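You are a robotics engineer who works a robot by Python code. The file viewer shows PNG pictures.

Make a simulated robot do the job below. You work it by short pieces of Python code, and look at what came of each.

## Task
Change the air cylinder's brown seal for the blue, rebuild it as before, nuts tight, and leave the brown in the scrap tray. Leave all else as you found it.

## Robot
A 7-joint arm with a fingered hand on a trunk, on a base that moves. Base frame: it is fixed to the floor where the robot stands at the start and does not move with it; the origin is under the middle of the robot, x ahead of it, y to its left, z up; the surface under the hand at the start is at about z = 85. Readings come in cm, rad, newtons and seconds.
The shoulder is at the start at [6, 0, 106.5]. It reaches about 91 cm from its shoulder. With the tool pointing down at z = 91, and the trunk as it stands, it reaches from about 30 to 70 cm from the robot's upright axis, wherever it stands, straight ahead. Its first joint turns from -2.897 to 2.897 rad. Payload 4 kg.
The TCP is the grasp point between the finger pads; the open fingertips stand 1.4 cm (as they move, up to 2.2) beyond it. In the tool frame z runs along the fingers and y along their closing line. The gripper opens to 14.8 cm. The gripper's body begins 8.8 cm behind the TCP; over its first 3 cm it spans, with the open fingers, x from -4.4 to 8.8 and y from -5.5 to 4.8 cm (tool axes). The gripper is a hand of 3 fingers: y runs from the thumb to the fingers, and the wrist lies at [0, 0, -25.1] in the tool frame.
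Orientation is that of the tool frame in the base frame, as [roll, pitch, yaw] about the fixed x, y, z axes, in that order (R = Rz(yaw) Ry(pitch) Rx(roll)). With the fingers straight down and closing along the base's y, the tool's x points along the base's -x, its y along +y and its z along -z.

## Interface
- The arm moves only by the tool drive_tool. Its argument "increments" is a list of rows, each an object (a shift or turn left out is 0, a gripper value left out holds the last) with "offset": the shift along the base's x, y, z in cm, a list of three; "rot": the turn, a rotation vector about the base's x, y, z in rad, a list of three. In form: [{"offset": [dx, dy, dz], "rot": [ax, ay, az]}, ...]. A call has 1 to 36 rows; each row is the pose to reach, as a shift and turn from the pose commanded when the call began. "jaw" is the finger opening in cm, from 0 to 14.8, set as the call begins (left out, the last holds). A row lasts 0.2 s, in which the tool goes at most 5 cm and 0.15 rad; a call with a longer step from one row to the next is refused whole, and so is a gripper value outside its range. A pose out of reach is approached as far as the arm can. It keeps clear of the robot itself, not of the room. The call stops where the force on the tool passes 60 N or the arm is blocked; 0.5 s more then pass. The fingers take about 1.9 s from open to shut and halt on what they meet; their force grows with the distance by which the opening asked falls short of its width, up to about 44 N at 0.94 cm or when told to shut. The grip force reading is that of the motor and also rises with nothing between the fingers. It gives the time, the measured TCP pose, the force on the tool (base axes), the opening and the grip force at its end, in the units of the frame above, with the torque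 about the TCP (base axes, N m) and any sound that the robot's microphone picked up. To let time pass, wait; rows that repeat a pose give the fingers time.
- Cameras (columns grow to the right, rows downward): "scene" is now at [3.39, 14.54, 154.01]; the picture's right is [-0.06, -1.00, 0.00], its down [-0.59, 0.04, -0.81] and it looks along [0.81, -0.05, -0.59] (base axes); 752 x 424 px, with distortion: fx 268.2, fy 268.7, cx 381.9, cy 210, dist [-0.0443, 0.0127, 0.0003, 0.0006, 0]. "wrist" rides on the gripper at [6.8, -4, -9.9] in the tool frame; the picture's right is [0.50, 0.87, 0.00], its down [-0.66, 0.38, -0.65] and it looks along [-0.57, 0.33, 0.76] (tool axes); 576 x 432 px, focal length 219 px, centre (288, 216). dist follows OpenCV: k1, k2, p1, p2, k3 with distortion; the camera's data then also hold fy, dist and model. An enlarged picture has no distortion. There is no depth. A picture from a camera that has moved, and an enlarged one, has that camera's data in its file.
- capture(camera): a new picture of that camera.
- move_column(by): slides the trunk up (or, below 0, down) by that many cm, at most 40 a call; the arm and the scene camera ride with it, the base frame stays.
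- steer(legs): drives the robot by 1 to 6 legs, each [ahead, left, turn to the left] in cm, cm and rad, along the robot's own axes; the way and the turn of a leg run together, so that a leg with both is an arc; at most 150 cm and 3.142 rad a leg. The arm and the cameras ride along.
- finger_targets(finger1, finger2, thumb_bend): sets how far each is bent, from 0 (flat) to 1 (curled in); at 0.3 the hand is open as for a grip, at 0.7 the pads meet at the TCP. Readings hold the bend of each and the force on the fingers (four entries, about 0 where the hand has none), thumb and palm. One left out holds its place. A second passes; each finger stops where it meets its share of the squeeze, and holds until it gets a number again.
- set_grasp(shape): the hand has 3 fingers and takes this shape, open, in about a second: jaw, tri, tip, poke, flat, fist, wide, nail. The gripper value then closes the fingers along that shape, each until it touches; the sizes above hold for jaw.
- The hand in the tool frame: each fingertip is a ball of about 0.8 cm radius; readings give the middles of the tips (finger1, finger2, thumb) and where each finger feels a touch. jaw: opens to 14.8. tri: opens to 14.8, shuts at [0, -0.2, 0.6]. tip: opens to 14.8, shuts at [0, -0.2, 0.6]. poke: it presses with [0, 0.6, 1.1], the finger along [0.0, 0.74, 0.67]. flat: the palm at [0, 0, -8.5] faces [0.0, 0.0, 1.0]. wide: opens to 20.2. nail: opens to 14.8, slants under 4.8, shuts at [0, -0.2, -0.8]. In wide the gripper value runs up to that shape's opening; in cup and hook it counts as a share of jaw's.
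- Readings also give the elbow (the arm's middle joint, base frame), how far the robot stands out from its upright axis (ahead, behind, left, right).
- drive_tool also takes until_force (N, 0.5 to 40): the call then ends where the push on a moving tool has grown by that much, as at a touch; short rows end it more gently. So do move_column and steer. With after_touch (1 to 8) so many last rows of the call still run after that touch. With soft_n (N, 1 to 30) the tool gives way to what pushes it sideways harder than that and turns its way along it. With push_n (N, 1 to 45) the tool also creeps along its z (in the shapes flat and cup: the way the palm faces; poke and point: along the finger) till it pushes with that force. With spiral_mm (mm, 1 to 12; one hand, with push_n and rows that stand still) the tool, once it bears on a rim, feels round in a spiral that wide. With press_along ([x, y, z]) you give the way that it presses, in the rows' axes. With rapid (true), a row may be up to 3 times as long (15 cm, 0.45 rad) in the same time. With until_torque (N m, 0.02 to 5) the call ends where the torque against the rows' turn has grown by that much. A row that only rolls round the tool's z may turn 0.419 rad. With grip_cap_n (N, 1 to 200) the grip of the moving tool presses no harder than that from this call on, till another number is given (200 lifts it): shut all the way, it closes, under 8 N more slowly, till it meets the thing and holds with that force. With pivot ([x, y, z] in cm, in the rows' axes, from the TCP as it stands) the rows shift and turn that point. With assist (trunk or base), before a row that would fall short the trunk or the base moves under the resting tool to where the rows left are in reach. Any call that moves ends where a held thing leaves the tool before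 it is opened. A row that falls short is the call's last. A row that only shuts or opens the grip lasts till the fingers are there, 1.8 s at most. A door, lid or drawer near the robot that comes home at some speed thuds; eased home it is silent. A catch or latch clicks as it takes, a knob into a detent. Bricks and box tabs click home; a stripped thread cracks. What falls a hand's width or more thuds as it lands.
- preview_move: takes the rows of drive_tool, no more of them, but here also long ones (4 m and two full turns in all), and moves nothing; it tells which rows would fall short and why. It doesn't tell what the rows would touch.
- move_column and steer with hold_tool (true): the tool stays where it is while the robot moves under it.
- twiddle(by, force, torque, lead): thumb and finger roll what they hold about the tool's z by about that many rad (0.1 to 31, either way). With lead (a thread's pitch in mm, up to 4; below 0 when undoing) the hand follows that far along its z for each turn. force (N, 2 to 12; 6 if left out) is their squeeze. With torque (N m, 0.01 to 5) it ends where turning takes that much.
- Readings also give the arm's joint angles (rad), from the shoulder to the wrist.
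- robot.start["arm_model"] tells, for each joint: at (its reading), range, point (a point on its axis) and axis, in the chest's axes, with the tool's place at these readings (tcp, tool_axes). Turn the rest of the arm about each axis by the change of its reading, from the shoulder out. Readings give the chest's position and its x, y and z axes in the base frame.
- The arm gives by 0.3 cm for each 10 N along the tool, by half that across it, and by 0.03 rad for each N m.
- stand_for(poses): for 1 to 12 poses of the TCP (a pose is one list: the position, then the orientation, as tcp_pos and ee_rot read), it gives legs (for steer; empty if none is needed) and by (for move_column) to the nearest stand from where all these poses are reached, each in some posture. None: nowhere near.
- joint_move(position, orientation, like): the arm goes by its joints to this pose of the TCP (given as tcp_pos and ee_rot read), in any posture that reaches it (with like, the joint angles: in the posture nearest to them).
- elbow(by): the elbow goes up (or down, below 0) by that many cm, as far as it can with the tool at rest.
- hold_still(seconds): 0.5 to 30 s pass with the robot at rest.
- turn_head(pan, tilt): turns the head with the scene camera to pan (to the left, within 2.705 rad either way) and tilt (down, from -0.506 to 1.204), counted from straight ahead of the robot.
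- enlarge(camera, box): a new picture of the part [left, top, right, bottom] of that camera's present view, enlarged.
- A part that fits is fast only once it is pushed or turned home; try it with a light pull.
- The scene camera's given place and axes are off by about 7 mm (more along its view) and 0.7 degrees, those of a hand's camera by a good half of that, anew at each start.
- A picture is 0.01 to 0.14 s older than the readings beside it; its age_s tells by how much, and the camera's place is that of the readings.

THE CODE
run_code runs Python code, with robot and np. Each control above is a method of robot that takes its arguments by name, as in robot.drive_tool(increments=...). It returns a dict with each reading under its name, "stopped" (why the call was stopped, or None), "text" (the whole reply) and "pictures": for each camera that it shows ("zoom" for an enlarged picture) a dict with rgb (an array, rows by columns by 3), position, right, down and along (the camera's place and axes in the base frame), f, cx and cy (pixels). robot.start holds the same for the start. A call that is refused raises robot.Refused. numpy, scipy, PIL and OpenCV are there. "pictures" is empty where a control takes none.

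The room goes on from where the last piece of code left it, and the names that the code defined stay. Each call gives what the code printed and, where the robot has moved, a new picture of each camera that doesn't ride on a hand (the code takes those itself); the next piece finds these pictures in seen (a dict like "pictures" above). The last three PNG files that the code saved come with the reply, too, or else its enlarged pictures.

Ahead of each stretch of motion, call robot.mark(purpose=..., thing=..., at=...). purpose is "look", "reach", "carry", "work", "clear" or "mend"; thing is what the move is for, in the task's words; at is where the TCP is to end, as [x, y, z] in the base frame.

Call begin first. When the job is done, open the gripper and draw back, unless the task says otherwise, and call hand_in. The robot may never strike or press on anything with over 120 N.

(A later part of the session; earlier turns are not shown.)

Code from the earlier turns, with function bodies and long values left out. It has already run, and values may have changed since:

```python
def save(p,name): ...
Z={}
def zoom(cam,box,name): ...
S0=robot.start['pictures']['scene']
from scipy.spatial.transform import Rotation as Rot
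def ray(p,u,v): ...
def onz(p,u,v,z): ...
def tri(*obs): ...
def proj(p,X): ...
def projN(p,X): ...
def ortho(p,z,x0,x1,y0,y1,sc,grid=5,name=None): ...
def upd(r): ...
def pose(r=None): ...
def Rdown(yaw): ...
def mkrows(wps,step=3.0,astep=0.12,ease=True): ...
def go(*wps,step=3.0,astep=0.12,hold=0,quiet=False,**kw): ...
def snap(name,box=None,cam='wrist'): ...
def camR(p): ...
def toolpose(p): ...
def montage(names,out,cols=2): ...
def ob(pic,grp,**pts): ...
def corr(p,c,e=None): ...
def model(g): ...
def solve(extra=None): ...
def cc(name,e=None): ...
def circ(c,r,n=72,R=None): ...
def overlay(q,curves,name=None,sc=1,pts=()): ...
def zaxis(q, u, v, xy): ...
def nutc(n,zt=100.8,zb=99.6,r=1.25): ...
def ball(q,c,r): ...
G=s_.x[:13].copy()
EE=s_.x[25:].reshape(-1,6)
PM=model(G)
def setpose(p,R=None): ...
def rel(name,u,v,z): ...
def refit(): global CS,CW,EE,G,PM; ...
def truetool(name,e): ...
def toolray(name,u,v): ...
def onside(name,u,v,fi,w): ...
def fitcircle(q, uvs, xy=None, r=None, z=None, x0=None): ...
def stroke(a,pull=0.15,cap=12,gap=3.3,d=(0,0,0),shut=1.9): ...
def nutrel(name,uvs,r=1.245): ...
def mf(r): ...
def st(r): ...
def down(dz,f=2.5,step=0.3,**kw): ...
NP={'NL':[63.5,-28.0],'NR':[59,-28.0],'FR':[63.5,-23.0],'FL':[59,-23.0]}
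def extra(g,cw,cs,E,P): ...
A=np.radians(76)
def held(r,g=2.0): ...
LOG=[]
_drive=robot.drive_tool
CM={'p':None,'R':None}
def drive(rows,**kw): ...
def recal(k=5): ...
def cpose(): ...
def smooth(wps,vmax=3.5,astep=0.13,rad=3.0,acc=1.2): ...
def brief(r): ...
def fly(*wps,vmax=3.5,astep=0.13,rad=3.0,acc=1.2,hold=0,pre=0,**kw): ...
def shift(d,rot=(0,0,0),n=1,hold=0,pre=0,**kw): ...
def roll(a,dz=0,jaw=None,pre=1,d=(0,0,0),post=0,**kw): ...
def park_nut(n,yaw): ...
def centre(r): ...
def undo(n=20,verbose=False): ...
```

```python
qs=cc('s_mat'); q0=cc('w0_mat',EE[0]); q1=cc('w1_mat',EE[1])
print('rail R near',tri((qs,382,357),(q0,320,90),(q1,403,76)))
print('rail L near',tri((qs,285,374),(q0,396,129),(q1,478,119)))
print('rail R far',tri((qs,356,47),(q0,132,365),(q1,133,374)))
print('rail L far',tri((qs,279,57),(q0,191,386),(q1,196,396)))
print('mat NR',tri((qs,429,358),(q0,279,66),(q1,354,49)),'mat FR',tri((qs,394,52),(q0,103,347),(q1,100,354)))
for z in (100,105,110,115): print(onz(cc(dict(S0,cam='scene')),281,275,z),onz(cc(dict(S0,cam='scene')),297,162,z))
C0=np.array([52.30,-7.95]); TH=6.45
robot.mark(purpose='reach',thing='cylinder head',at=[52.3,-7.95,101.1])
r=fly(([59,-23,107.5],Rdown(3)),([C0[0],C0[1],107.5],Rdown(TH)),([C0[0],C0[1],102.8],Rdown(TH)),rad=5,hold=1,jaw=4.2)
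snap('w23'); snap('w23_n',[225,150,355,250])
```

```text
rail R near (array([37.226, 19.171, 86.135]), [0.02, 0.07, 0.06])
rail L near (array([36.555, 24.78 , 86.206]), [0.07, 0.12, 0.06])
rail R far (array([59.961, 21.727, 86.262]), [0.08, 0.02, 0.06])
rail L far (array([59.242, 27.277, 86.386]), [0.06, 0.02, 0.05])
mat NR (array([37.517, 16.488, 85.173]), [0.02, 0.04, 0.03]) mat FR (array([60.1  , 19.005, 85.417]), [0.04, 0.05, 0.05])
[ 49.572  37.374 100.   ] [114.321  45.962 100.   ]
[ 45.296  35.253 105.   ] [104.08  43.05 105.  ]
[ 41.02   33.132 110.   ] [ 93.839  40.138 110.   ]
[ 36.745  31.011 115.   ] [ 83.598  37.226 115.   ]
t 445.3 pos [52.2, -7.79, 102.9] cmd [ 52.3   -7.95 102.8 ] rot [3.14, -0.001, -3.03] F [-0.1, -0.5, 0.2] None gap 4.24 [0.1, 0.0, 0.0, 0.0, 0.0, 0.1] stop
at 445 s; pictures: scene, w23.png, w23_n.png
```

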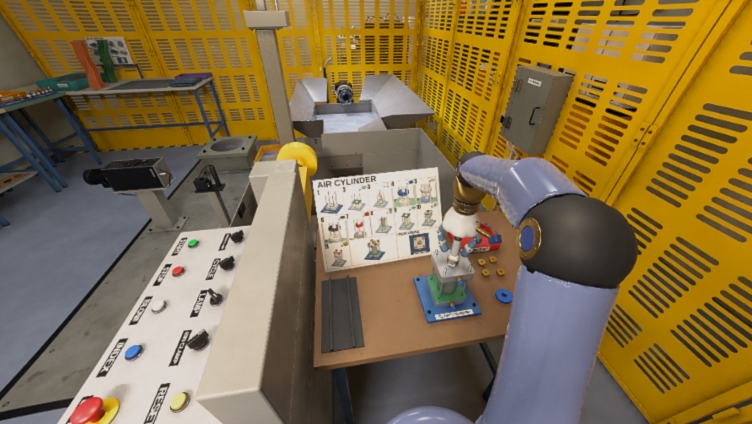

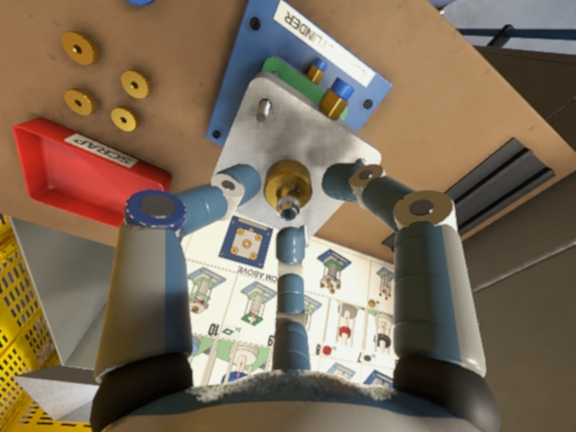

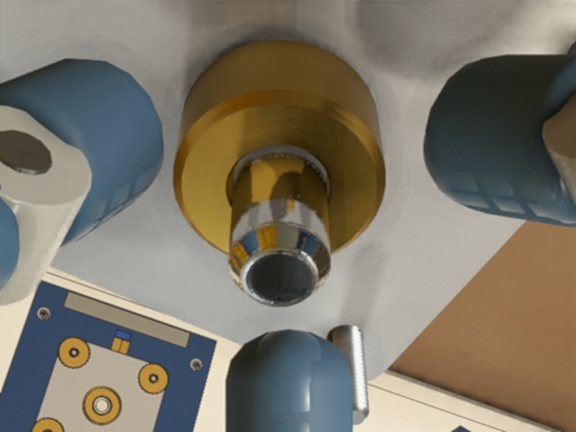

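```python
print(rel('w23_n',281,279,103.2),toolpose(Z['w23_n'])[0])
r=fly([C0[0],C0[1],101.1],vmax=1.0)
r=shift([0,0,0],jaw=0,grip_cap_n=16,hold=1); st(r); print(centre(r))
snap('w24'); snap('w24_n',[225,150,355,250]); snap('w24_s',[235,75,315,135])
```

```text
(array([ 52.335,  -7.994, 103.2  ]), array([-0.031, -0.16 ,  0.35 ])) [ 52.366  -7.835 102.85 ]
t 446.4 pos [52.25, -7.7, 101.11] cmd [ 52.3   -7.95 101.1 ] rot [3.14, -0.002, -3.03] F [0.3, -0.3, 0.1] None gap 4.24 [0.0, 0.0, 0.1, 0.1, 0.0, 0.1] stop 
t 448.5 pos [52.27, -7.7, 101.1] cmd [ 52.3   -7.95 101.1 ] rot [3.14, -0.002, -3.03] F [-0.8, 1.0, 0.1] [-0.32  0.14  0.23] gap 2.95 [9.7, 9.2, 0.1, 0.0, 9.6, 0.0] stop 
mean [-0.32  0.14  0.23] tips [[1.67, 1.03, 0.48], [-1.62, 0.97, 0.46], [-0.02, -2.24, 0.46]] touch [[1.34, 0.67, 0.6], [-1.22, 0.67, 0.55], [0.01, -1.78, 0.52]]
[-0.035 -0.226  0.   ]
at 448 s; pictures: scene, w24.png, w24_n.png, w24_s.png
```

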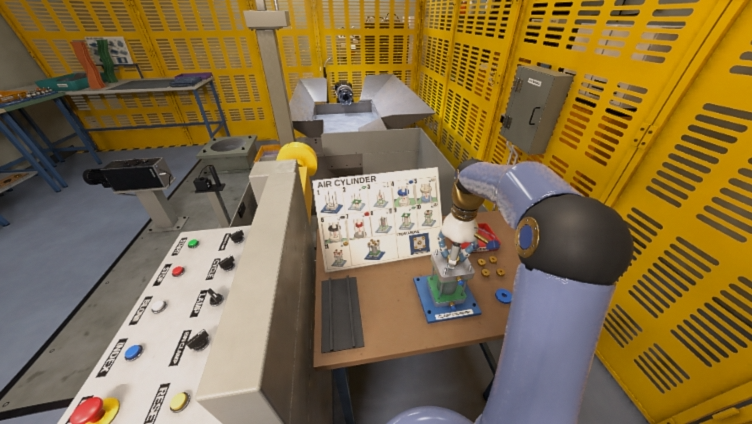

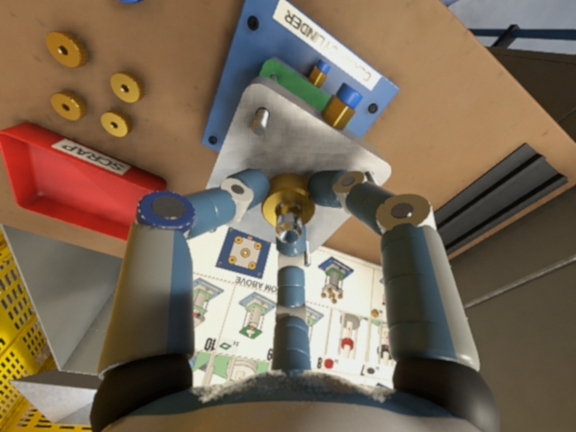

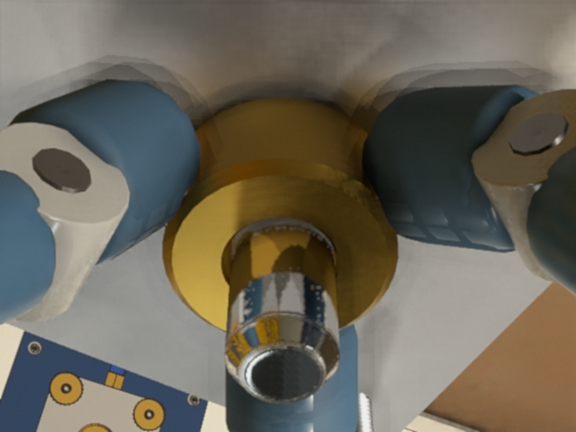

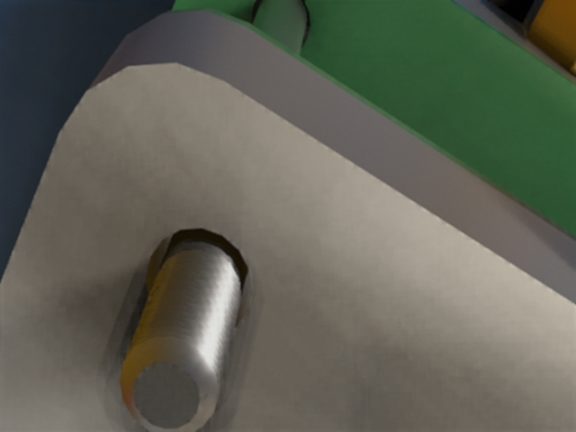

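```python
robot.mark(purpose='carry',thing='cylinder head',at=[42.3,22.6,89.8])
r=shift([0,0,1.0],n=3,hold=3,grip_cap_n=20); st(r)
snap('w25_n',[225,150,355,250]); snap('s25',[420,235,480,310],'scene')
```

```text
t 449.7 pos [52.26, -7.94, 102.08] cmd [ 52.3   -7.95 102.1 ] rot [3.14, -0.001, -3.03] F [-0.5, 0.9, -6.2] [ 0.04  0.64 -5.62] gap 2.89 [16.6, 16.0, 0.0, 0.0, 16.5, 0.1] stop 
mean [ 0.04  0.64 -5.62] tips [[1.53, 0.98, 0.45], [-1.62, 0.97, 0.46], [-0.02, -2.14, 0.51]] touch [[1.19, 0.74, 0.46], [-1.3, 0.71, 0.49], [-0.09, -1.69, 0.42]]
at 450 s; pictures: scene, w25_n.png, s25.png
```

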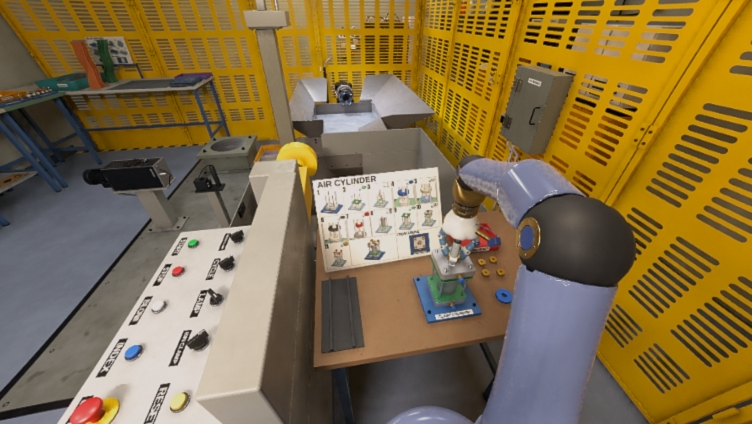

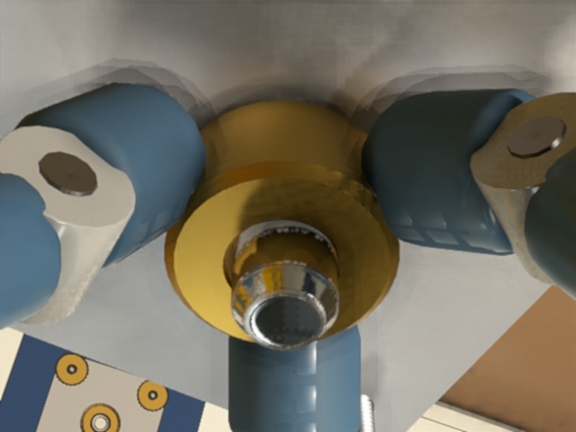

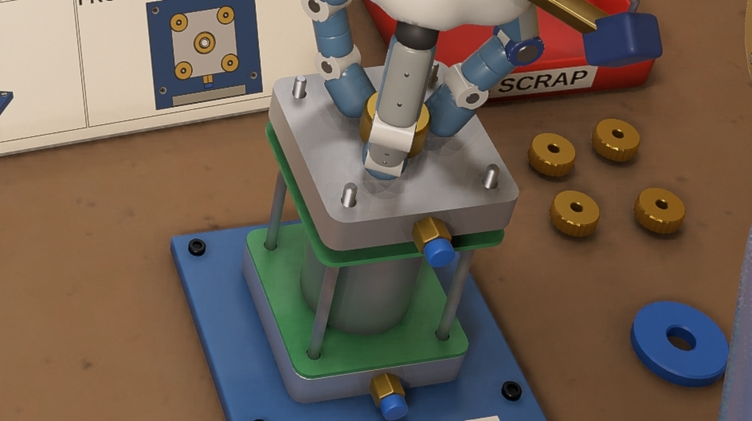

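```python
r=shift([0,0,7.2],n=9,until_force=8); st(r)
snap('w26'); snap('s26',[415,215,490,310],'scene')
if held(r,2.5) and not r['stopped']:
    r=fly([C0[0]-0.5,C0[1]+2,110.5],[42.3,22.58,106],[42.3,22.58,92.0],rad=7,vmax=3.0,acc=0.8,hold=1)
    snap('w27'); snap('s27',[310,270,400,360],'scene')
```

```text
t 453.6 pos [52.33, -7.83, 109.22] cmd [ 52.3   -7.95 109.3 ] rot [3.14, -0.001, -3.03] F [0.0, -0.4, -6.1] None gap 2.89 [16.4, 17.1, 0.0, 0.0, 17.5, 0.1] stop 
mean None tips [[1.53, 0.98, 0.45], [-1.62, 0.97, 0.46], [-0.02, -2.14, 0.51]] touch [[1.12, 0.76, 0.49], [-1.31, 0.68, 0.54], [0.02, -1.76, 0.47]]
t 457.9 pos [42.44, 22.69, 91.8] cmd [42.3  22.58 92.  ] rot [3.14, -0.002, -3.03] F [-0.5, 1.0, -5.9] None gap 2.87 [15.7, 17.5, 0.0, 0.0, 17.2, 0.0] stop
at 458 s; pictures: scene, s26.png, w27.png, s27.png
```

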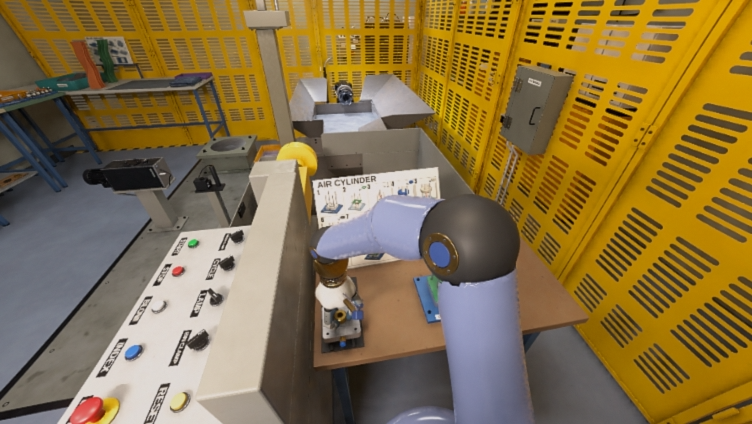

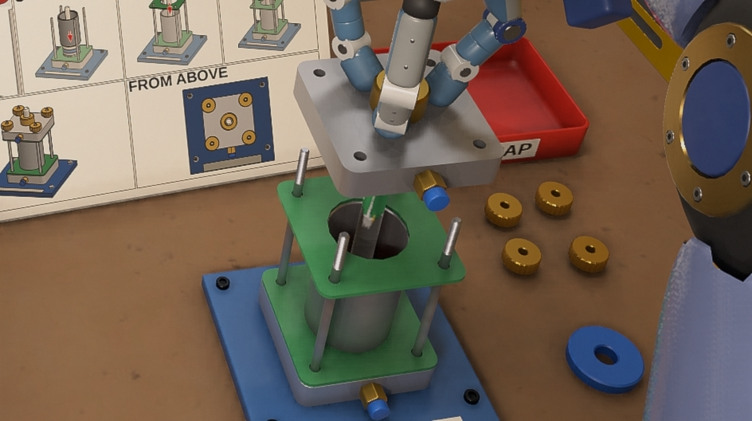

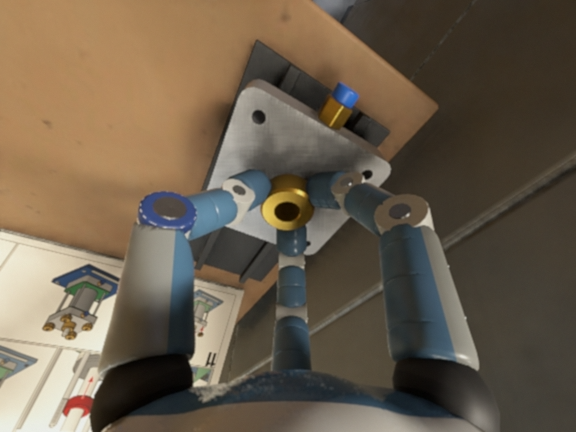

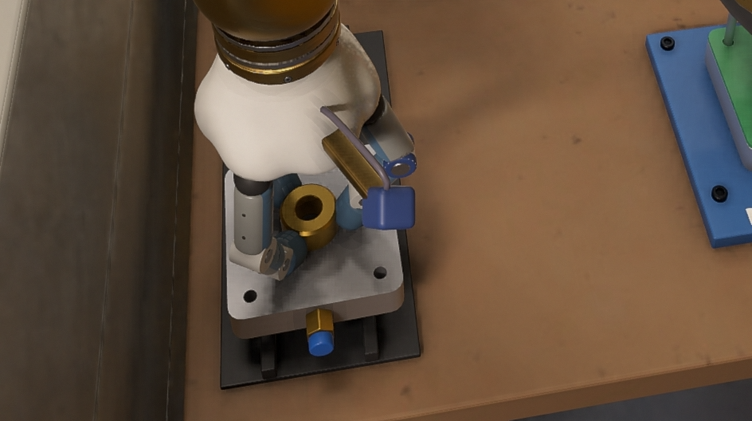

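```python
snap('w27_a',[240,30,400,150]); snap('w27_b',[185,225,285,300])
u=np.array([np.cos(np.radians(6.35)),np.sin(np.radians(6.35)),0]); v=np.array([-u[1],u[0],0]); MC=np.array([48.25,23.24,86.2])
def rect(c,a,b,u=u,v=v): return np.array([c+sa*a*u+sb*b*v for sa,sb in [(1,1),(1,-1),(-1,-1),(-1,1),(1,1)]])
cur=[rect(MC+s*2.8*v,11.45,0.3) for s in (1,-1)]
montage([overlay(cc('w27_a'),cur),overlay(cc('w27_b'),cur)],'a.png')
```

```text
at 458 s; pictures: w27_a.png, w27_b.png, a.png
```

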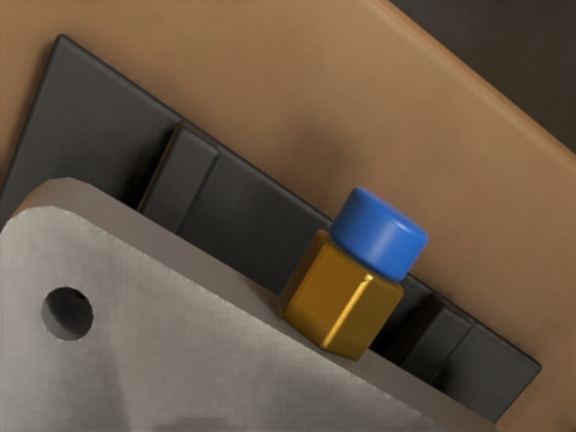

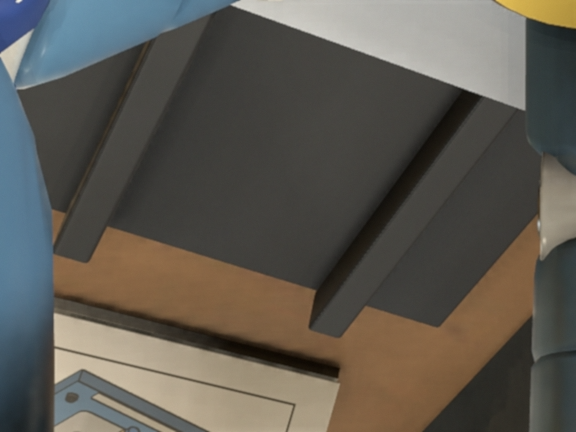

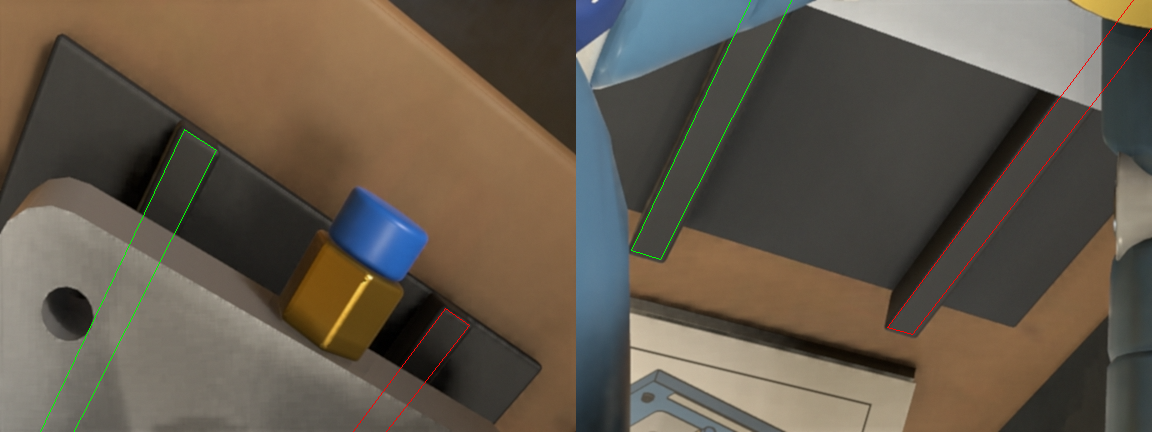

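```python
q=cc('s26'); print('gasket holes z',[zaxis(q,*uv,PM[k]+[0.05,0.09,0]) for k,uv in [('tNL',(335,277)),('tNR',(446,264)),('tFL',(298,192))]],'tips',[zaxis(q,*uv,PM[k]+[0.05,0.09,0]) for k,uv in [('tNL',(344,234)),('tNR',(456,221)),('tFL',(304,151))]])
r=down(2.8,f=4,step=0.3); st(r)
snap('w28'); snap('s28',[310,280,380,360],'scene')
```

```text
gasket holes z [(np.float64(97.71237021756062), np.float64(0.11254912113494082)), (np.float64(97.61655197747575), np.float64(0.23966395423795173)), (np.float64(97.72194004522112), np.float64(0.16170752630944668))] tips [(np.float64(101.54642179603684), np.float64(0.08555008327492336)), (np.float64(101.39391397694237), np.float64(0.07734500515168014)), (np.float64(101.41769056265963), np.float64(0.07782813956240756))]
t 459.8 pos [42.26, 22.73, 90.66] cmd [42.3  22.58 90.66] rot [3.14, -0.001, -3.03] F [-0.6, 2.5, -2.3] None gap 2.85 [16.3, 19.9, 0.0, 0.1, 17.4, 0.1] stop stopped in row 7: the force on the tool changed by as much as was aske
mean None tips [[1.49, 0.97, 0.47], [-1.85, 0.93, 0.51], [-0.02, -2.14, 0.51]] touch [[1.07, 0.64, 0.46], [-1.4, 0.7, 0.52], [-0.15, -1.76, 0.42]]
at 460 s; pictures: scene, w28.png, s28.png
```

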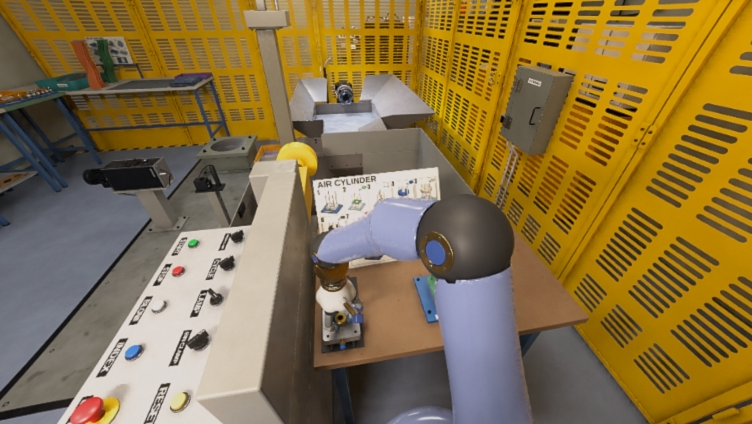

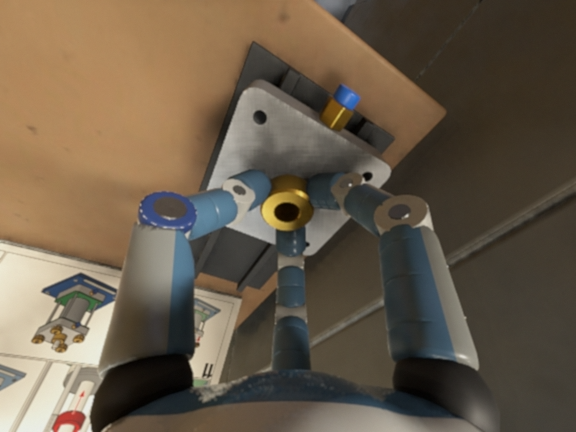

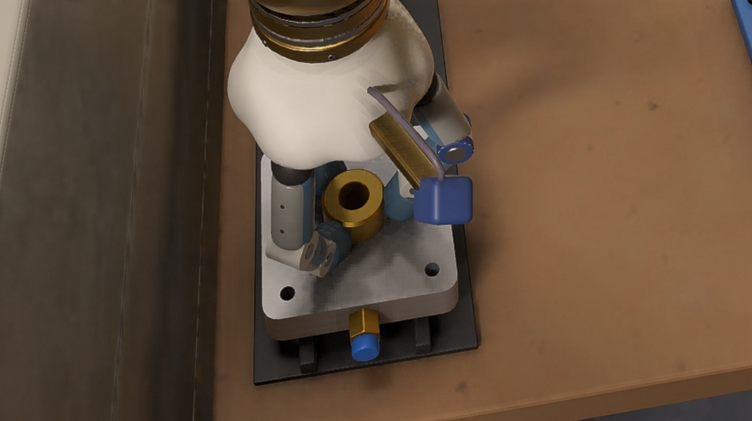

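```python
print(r['text'])
rows=[{'offset':[0,0.15,0]}]+[{'offset':[0,0.15,-0.2*k]} for k in range(1,7)]
r=drive(rows,until_force=4); brief(r); st(r); print(r['torque'])
snap('w29'); snap('s29',[310,280,380,360],'scene')
```

```text
time: 459.8
tcp_pos: [42.26, 22.73, 90.66]
ee_rot: [3.14, -0.001, -3.03]
ft_force: [-0.6, 2.5, -2.3]
torque: [0.07, 0.0, -0.01]
finger_gap: 2.85
finger_force: 20.6
shape: tip
bend: [0.65, 0.64, 0.61]
finger forces: [16.3, 19.9, 0.0, 0.1, 17.4, 0.1]
fingertips: [[1.49, 0.97, 0.47], [-1.85, 0.93, 0.51], [-0.02, -2.14, 0.51]]
touch: [[1.07, 0.64, 0.46], [-1.4, 0.7, 0.52], [-0.15, -1.76, 0.42]]
joint angles: [-0.173, 0.459, 0.473, 1.923, -0.278, 0.82, -0.89]
elbow: [23.21, 4.58, 135.2]
joints allow a turn about the tool's z of: [5.061, -2.793]
trunk travel left (down, up): [-50.0, 9.0]
robot x, y, heading: [-0.09, 0.24, -0.003]
stands out: [48.0, 28.5, 32.8, 26.1]
chest position: [0.07, 0.1, 106.54]
chest axes: [[1.0, 0.0001, -0.0002], [-0.0001, 1.0, -0.0004], [0.0002, 0.0004, 1.0]]
head pan, tilt: [-0.059, 0.632]
stopped in row 7: the force on the tool changed by as much as was asked; the commanded pose now lies on the row's line, as far along as the tool got
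t 460.9 pos [42.28, 22.78, 90.65] cmd [42.3  22.58 90.63] rot [3.14, -0.002, -3.03] F [0.2, -0.2, -4.1] None gap 2.85 [15.6, 19.3, 0.1, 0.1, 18.5, 0.0] stop stopped in row 3: the force on the tool changed by as much as was aske
mean None tips [[1.49, 0.97, 0.47], [-1.85, 0.93, 0.51], [-0.02, -2.14, 0.51]] touch [[1.09, 0.76, 0.52], [-1.43, 0.69, 0.49], [-0.13, -1.78, 0.48]]
[-0.01, 0.02, 0.02]
at 461 s; pictures: scene, w29.png, s29.png
```

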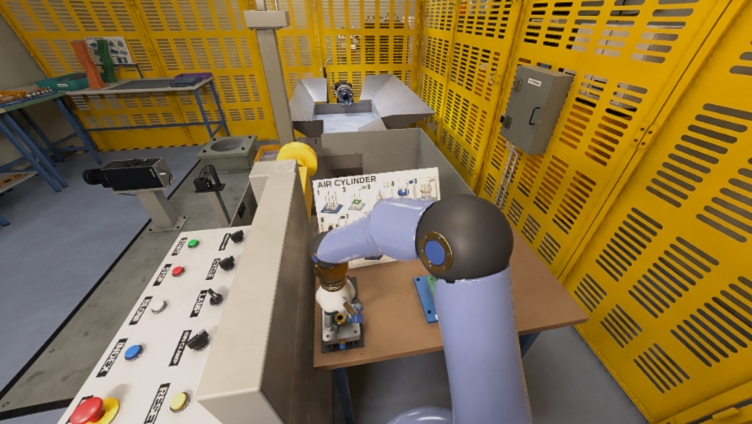

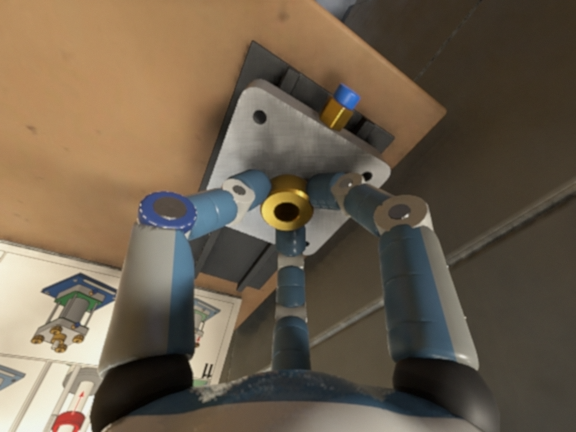

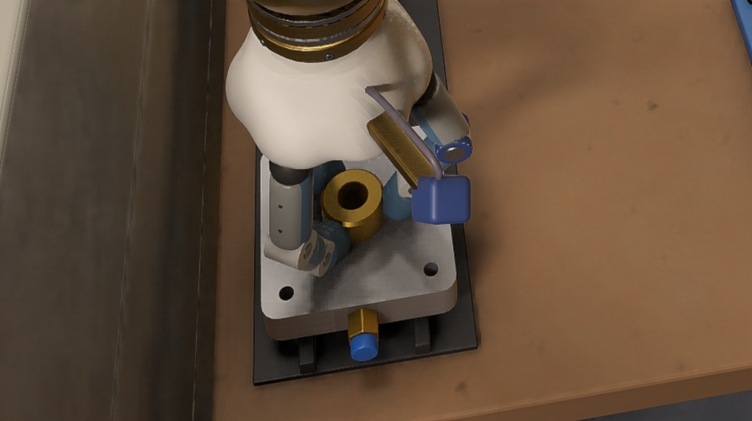

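```python
import re
def drive(rows,**kw):
    r=_drive(increments=rows,**kw); upd(r); p,R=pose(r)
    O=np.array([np.zeros(3)]+[x.get('offset',[0,0,0]) for x in rows],float); Wv=np.array([np.zeros(3)]+[x.get('rot',[0,0,0]) for x in rows],float)
    o,w=O[-1],Wv[-1]
    if r['stopped']:
        m=re.search(r'row (\d+)',r['stopped']); k=min(int(m.group(1)),len(rows)) if m else len(rows)
        T=np.linspace(0,k,k*20+1); Q=np.c_[O,Wv*15]; Qi=np.stack([np.interp(T,np.arange(len(O)),Q[:,j]) for j in range(6)],1)
        me=np.r_[p-CM['p'],(R*CM['R'].inv()).as_rotvec()*15]; dd=np.linalg.norm(Qi-me,axis=1)
        if k>=2: dd[T<1]+=9
        i=np.argmin(dd); o,w=Qi[i,:3],Qi[i,3:]/15
    CM['p']=CM['p']+o; CM['R']=Rot.from_rotvec(w)*CM['R']
    e=p-CM['p']; ew=(R*CM['R'].inv()).as_rotvec(); LOG.append((r['time'],e,ew,np.array(r['ft_force'])))
    if np.linalg.norm(e)>0.8 or np.linalg.norm(ew)>0.05: print('  !! off the command by',e,ew); CM['p'],CM['R']=p,R
    return r
CM['p'][1]=22.73
HP=[47.5,-41.0]
robot.mark(purpose='carry',thing='cylinder head',at=[47.5,-41,89.5])
r=fly([42.3,22.73,95],[44,8,110.5],[46,-22,110.5],[47.5,-41,101],[47.5,-41,91.3],rad=6,vmax=3.5,acc=0.8)
snap('w30')
if held(r,2.5): r=down(2.8,f=4,step=0.3); st(r); print(r['torque'])
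snap('w31')
```

```text
t 467.2 pos [47.41, -41.01, 91.27] cmd [ 47.5 -41.   91.3] rot [3.14, -0.001, -3.03] F [-0.7, 0.5, -5.9] None gap 2.88 [13.0, 19.7, 0.1, 0.0, 18.7, 0.0] stop 
t 469.6 pos [47.44, -41.06, 89.42] cmd [ 47.5  -41.    89.42] rot [3.14, -0.001, -3.03] F [0.1, 1.6, -1.5] None gap 2.84 [13.2, 19.9, 0.0, 0.0, 19.0, 0.0] stop stopped in row 9: the force on the tool changed by as much as was aske
mean None tips [[1.49, 0.97, 0.47], [-1.73, 1.08, 0.48], [-0.02, -2.14, 0.51]] touch [[1.15, 0.69, 0.49], [-1.39, 0.77, 0.53], [-0.08, -1.66, 0.46]]
[0.01, 0.03, -0.05]
at 470 s; pictures: scene, w30.png, w31.png
```

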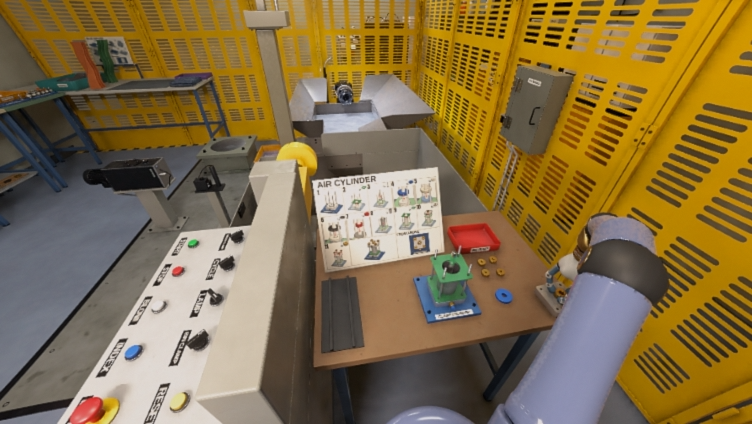

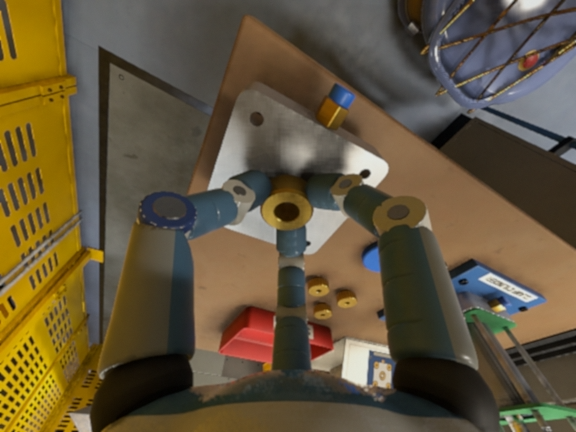

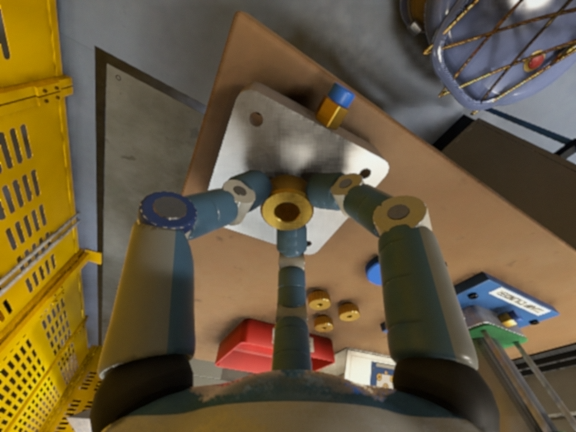

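```python
robot.mark(purpose='clear',thing='cylinder head',at=[47.5,-41,95])
r=shift([0,0,-0.05],jaw=4.3,hold=2)
snap('w32'); snap('s32',[420,235,480,310],'scene')
q=cc('s32')
```

```text
t 471.2 pos [47.34, -40.96, 89.4] cmd [ 47.5  -41.    89.37] rot [3.14, -0.001, -3.03] F [0.5, -0.7, -0.2] [ 0.01 -0.07 -0.38] gap 4.21 [0.1, 0.1, 0.0, 0.0, 0.0, 0.0] stop
at 471 s; pictures: scene, w32.png, s32.png
```

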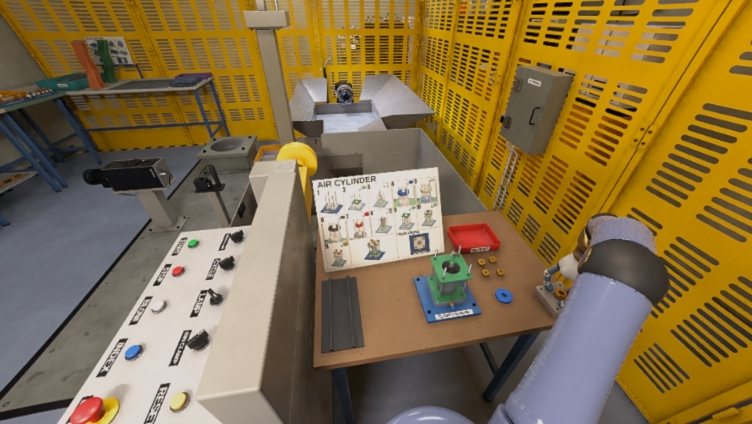

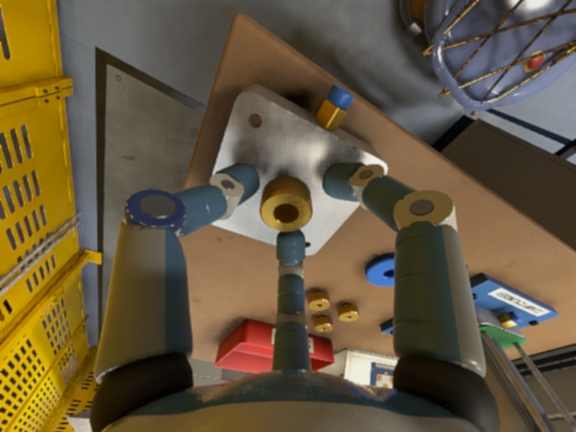

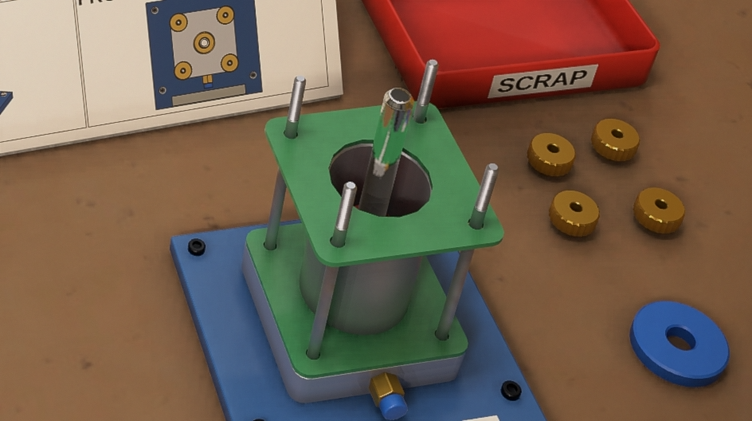

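```python
U=np.array([np.cos(np.radians(TH)),np.sin(np.radians(TH)),0]); V=np.array([-U[1],U[0],0]); CB=np.array([G[0],G[1],0])
def loc(X): d=X-CB; return np.round([d@U,d@V,X[2]],2)
print([ (k,np.round(proj(q,PM[k]),0)) for k in ['tNL','tNR','tFL','tFR']])
for uv in [(400,252),(470,245),(292,195),(280,165),(350,110),(480,190),(465,162),(381,140),(381,216),(331,178),(432,182),(339,241),(477,223),(291,133)]:
    print(uv,loc(onz(q,*uv,97.68)))
print('lower gasket',[zaxis(q,*uv,PM[k]) for k,uv in [('tNL',(314,354)),('tNR',(442,336)),('tFL',(270,246))]])
q2=cc('w24_s'); 
print(snap('s32b',[432,250,474,285],'scene')['f'])
```

```text
[('tNL', array([350., 186.])), ('tNR', array([492., 168.])), ('tFL', array([300.,  80.])), ('tFR', array([432.,  64.]))]
(400, 252) [-4.67  0.87 97.68]
(470, 245) [-4.82 -2.58 97.68]
(292, 195) [-0.5   4.78 97.68]
(280, 165) [ 1.47  4.74 97.68]
(350, 110) [ 4.51 -0.09 97.68]
(480, 190) [-1.71 -4.5  97.68]
(465, 162) [ 0.14 -4.53 97.68]
(381, 140) [ 2.24 -0.9  97.68]
(381, 216) [-2.46  0.94 97.68]
(331, 178) [ 0.23  2.5  97.68]
(432, 182) [-0.83 -2.36 97.68]
(339, 241) [-3.57  3.49 97.68]
(477, 223) [-3.63 -3.48 97.68]
(291, 133) [ 3.45  3.49 97.68]
lower gasket [(np.float64(88.72284015195729), np.float64(0.042505876287380624)), (np.float64(88.62598800646502), np.float64(0.016099303620701617)), (np.float64(88.68832367016607), np.float64(0.009772821505477166))]
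3179.3
at 471 s; pictures: s32b.png
```

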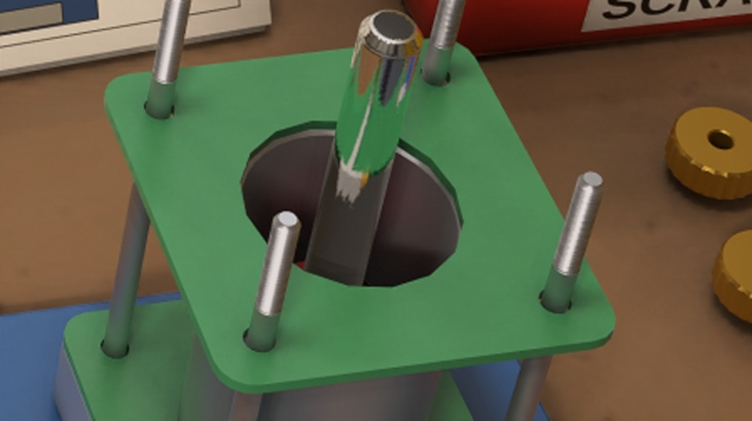

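```python
GH=np.r_[C0,0]-0.4*V
r=shift([0,0,3.0],n=2)
robot.mark(purpose='reach',thing='top gasket',at=[GH[0],GH[1],98.05])
r=fly([47.5,-40,101],[51,-22,108],[GH[0],GH[1],108],[GH[0],GH[1],99.6],rad=5,jaw=12.2,hold=1); st(r)
snap('w33'); snap('s33',[420,235,480,310],'scene')
```

```text
t 472.1 pos [47.17, -40.89, 92.32] cmd [ 47.5  -41.    92.37] rot [-3.141, -0.001, -3.03] F [-0.2, -0.1, -0.1] None gap 4.21 [0.0, 0.0, 0.1, 0.0, 0.0, 0.1] stop 
t 476.0 pos [52.24, -8.21, 99.63] cmd [52.34 -8.35 99.6 ] rot [3.14, -0.001, -3.03] F [-0.6, 0.4, -0.8] None gap 12.12 [0.0, 0.0, 0.1, 0.1, 0.0, 0.0] stop 
mean None tips [[5.82, 3.47, 0.59], [-5.91, 3.43, 0.61], [0.07, -6.9, 0.6]] touch None
at 476 s; pictures: scene, w33.png, s33.png
```

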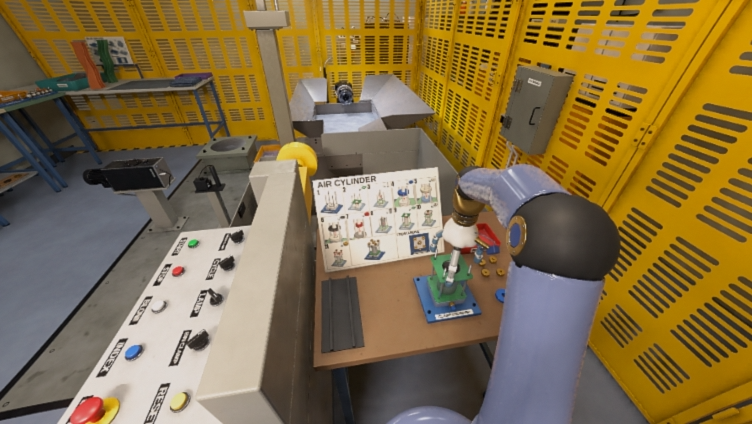

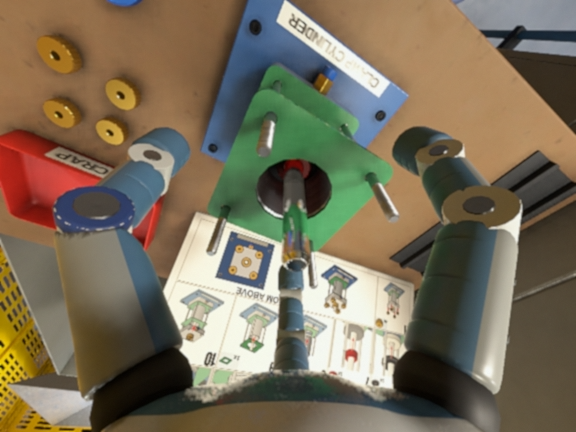

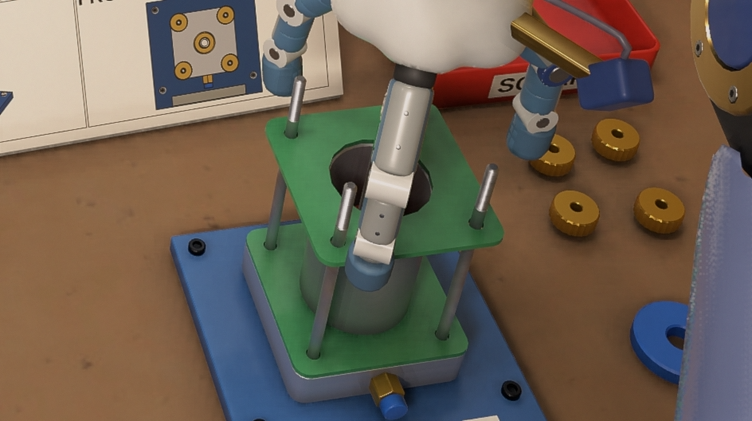

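```python
def look(name,X,half=40):
    p=snap('_tmp'); uv=proj(cc(p),X); u0=np.clip(uv[0]-half,0,576-2*half); v0=np.clip(uv[1]-half*0.75,0,432-1.5*half)
    return snap(name,[u0,v0,u0+2*half,v0+1.5*half])
for k in ['NL','NR','FL','FR']: look('w33'+k,PM['t'+k]-[0,0,1.9],48)
montage(['w33NL','w33NR','w33FL','w33FR'],'a.png')
```

```text
at 476 s; pictures: _tmp.png, w33FR.png, a.png
```

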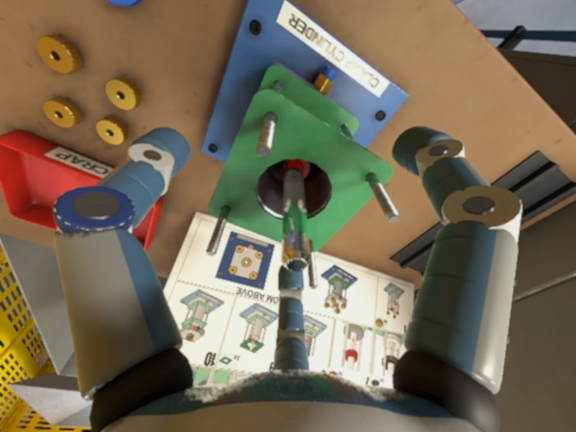

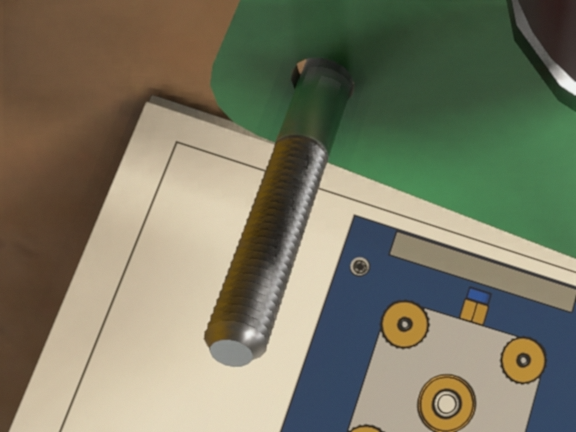

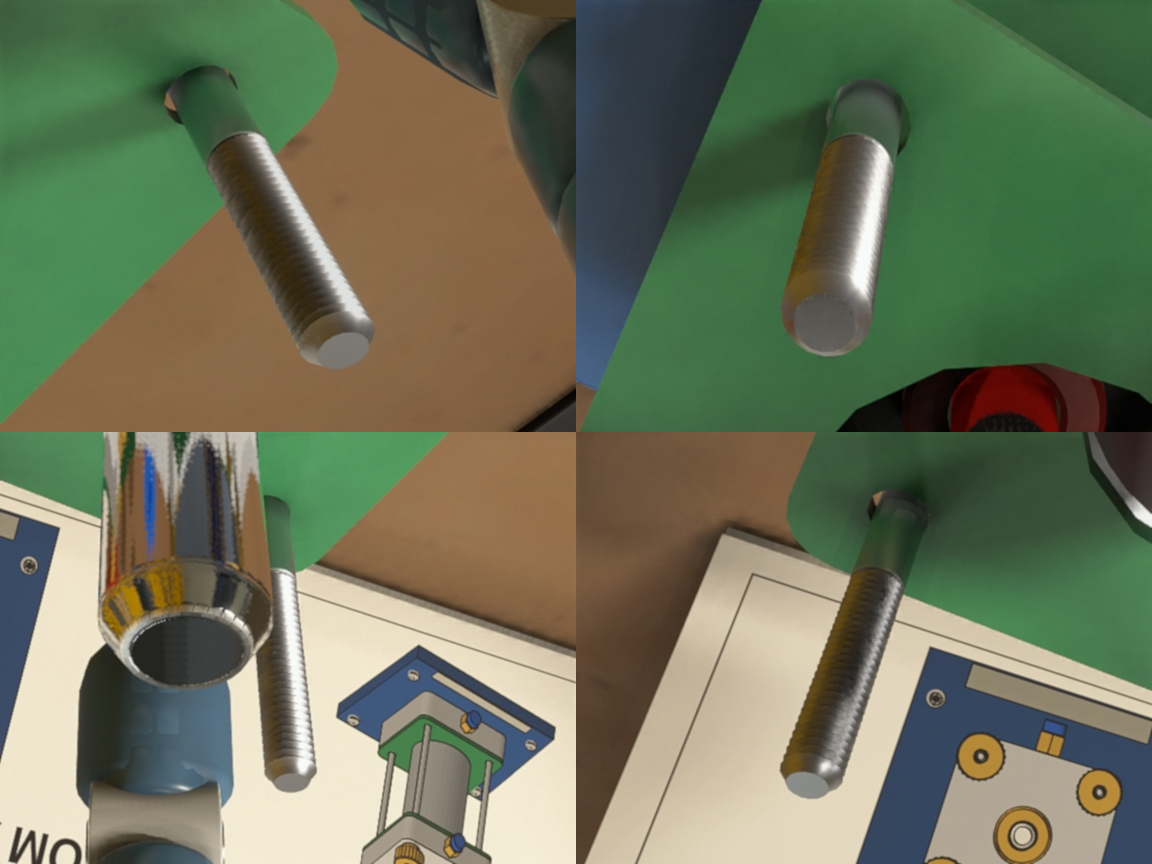

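```python
def look(name,X,half=40):
    p=dict(robot.capture(camera='wrist')['pictures']['wrist'],cam='wrist'); uv=proj(cc(p),X); u0=np.clip(uv[0]-half,0,576-2*half); v0=np.clip(uv[1]-half*0.75,0,432-1.5*half)
    return snap(name,[u0,v0,u0+2*half,v0+1.5*half])
ob('w33NL',7,tNL=(344,350)); ob('w33NR',7,tNR=(250,323)); ob('w33FL',7,tFL=(291,350)); ob('w33FR',7,tFR=(231,353))
refit(); tp=truetool('w33',EE[7]); print(tp[0])
zs=[zaxis(cc('w33NL',EE[7]),201,96,PM['tNL']),zaxis(cc('w33NR',EE[7]),292,121,PM['tNR']),zaxis(cc('w33FR',EE[7]),323,82,PM['tFR'])]; print(zs)
zg=np.mean([z[0] for z in zs])
r=shift([0,0,zg-0.1+0.52-tp[0][2]],n=3)
r=shift([0,0,0],jaw=0,grip_cap_n=8,hold=2); st(r)
snap('w34'); snap('s34',[420,235,480,310],'scene')
```

```text
49.52719549263429
216
[ 52.264  -8.039   0.112   3.499 101.453   5.825   6.795  86.431  -8.33   -6.933   5.497  86.201   0.031]
[-0.05  -0.201 -0.145  0.    -0.011  0.002]
[[ 0.074 -0.074  0.042 -0.001 -0.001 -0.002]
 [-0.012  0.028  0.058  0.    -0.001  0.   ]
 [-0.09  -0.019 -0.076 -0.    -0.001  0.001]
 [ 0.025  0.087  0.029 -0.    -0.    -0.001]
 [-0.066 -0.101 -0.141 -0.001  0.002  0.001]
 [ 0.092 -0.003 -0.018  0.001 -0.     0.   ]
 [ 0.047  0.024  0.023 -0.    -0.     0.001]
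 [-0.066  0.061  0.076  0.001  0.     0.001]]
{'tNL': array([ 48.396,  -4.953, 101.453]), 'tNR': array([ 49.178, -11.908, 101.453]), 'tFL': array([ 55.351,  -4.171, 101.453]), 'tFR': array([ 56.133, -11.126, 101.453])}
[52.337 -8.321 99.474]
[(np.float64(97.4510205319892), np.float64(0.033268068512346)), (np.float64(97.36049558157367), np.float64(0.00467186944697345)), (np.float64(97.40208329039291), np.float64(0.030361995130749508))]
t 476.8 pos [52.36, -8.38, 97.95] cmd [52.34 -8.35 97.95] rot [3.14, -0.001, -3.03] F [-0.5, 0.7, -0.8] None gap 12.12 [0.1, 0.0, 0.0, 0.0, 0.1, 0.0] stop 
t 479.6 pos [52.23, -8.22, 97.84] cmd [52.34 -8.35 97.95] rot [3.14, -0.001, -3.03] F [0.0, 2.6, -0.7] [ 0.09  0.75 -0.05] gap 9.6 [6.5, 6.7, 0.0, 0.1, 1.6, 0.1] stop 
mean [ 0.09  0.75 -0.05] tips [[5.25, 2.76, 0.64], [-5.2, 2.86, 0.65], [0.06, -5.03, 0.62]] touch [[4.7, 2.83, 0.62], [-4.72, 2.86, 0.56], [-0.01, -4.46, 0.58]]
at 480 s; pictures: scene, w34.png, s34.png
```

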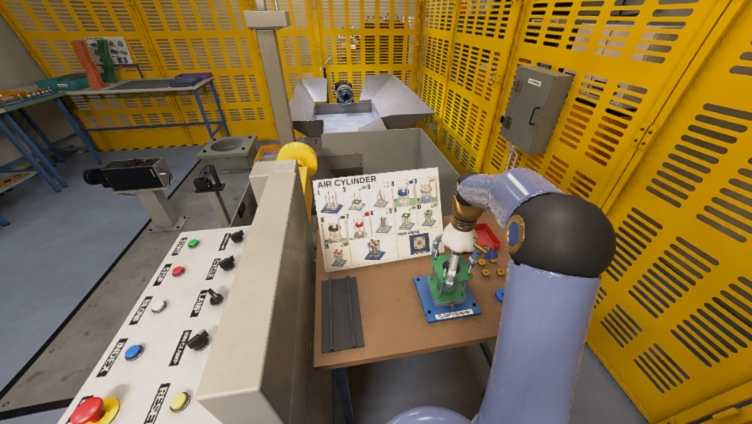

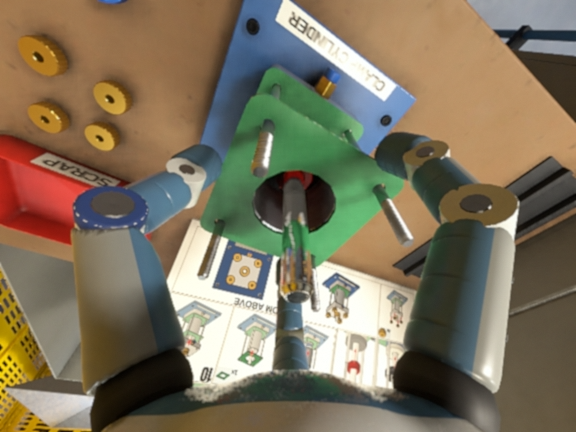

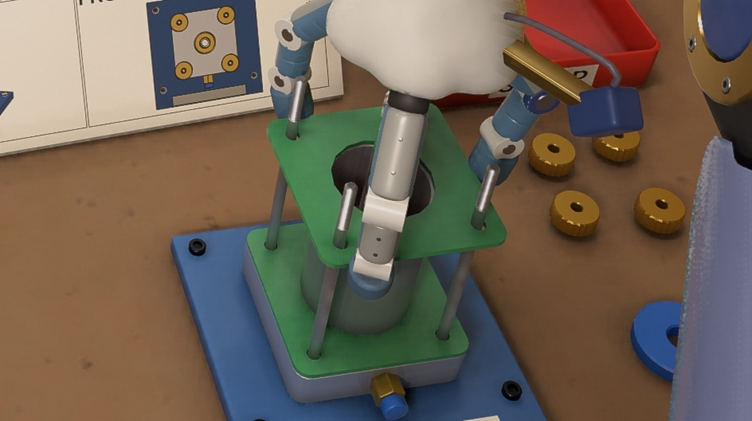

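```python
robot.mark(purpose='carry',thing='top gasket',at=[48.25,23.2,86.9])
r=shift([0,0,1.5],n=4,hold=2,grip_cap_n=9); st(r)
snap('w35'); snap('s35',[420,235,480,310],'scene')
```

```text
t 481.0 pos [52.31, -8.45, 99.34] cmd [52.34 -8.35 99.45] rot [3.14, -0.001, -3.03] F [-0.8, 3.1, 0.2] [-0.12  2.53 -0.97] gap 9.6 [7.6, 7.4, 0.0, 0.1, 1.7, 0.1] stop 
mean [-0.12  2.53 -0.97] tips [[5.25, 2.76, 0.64], [-5.2, 2.86, 0.65], [0.06, -5.03, 0.62]] touch [[4.7, 2.78, 0.58], [-4.68, 2.75, 0.6], [0.07, -4.51, 0.58]]
at 481 s; pictures: scene, w35.png, s35.png
```

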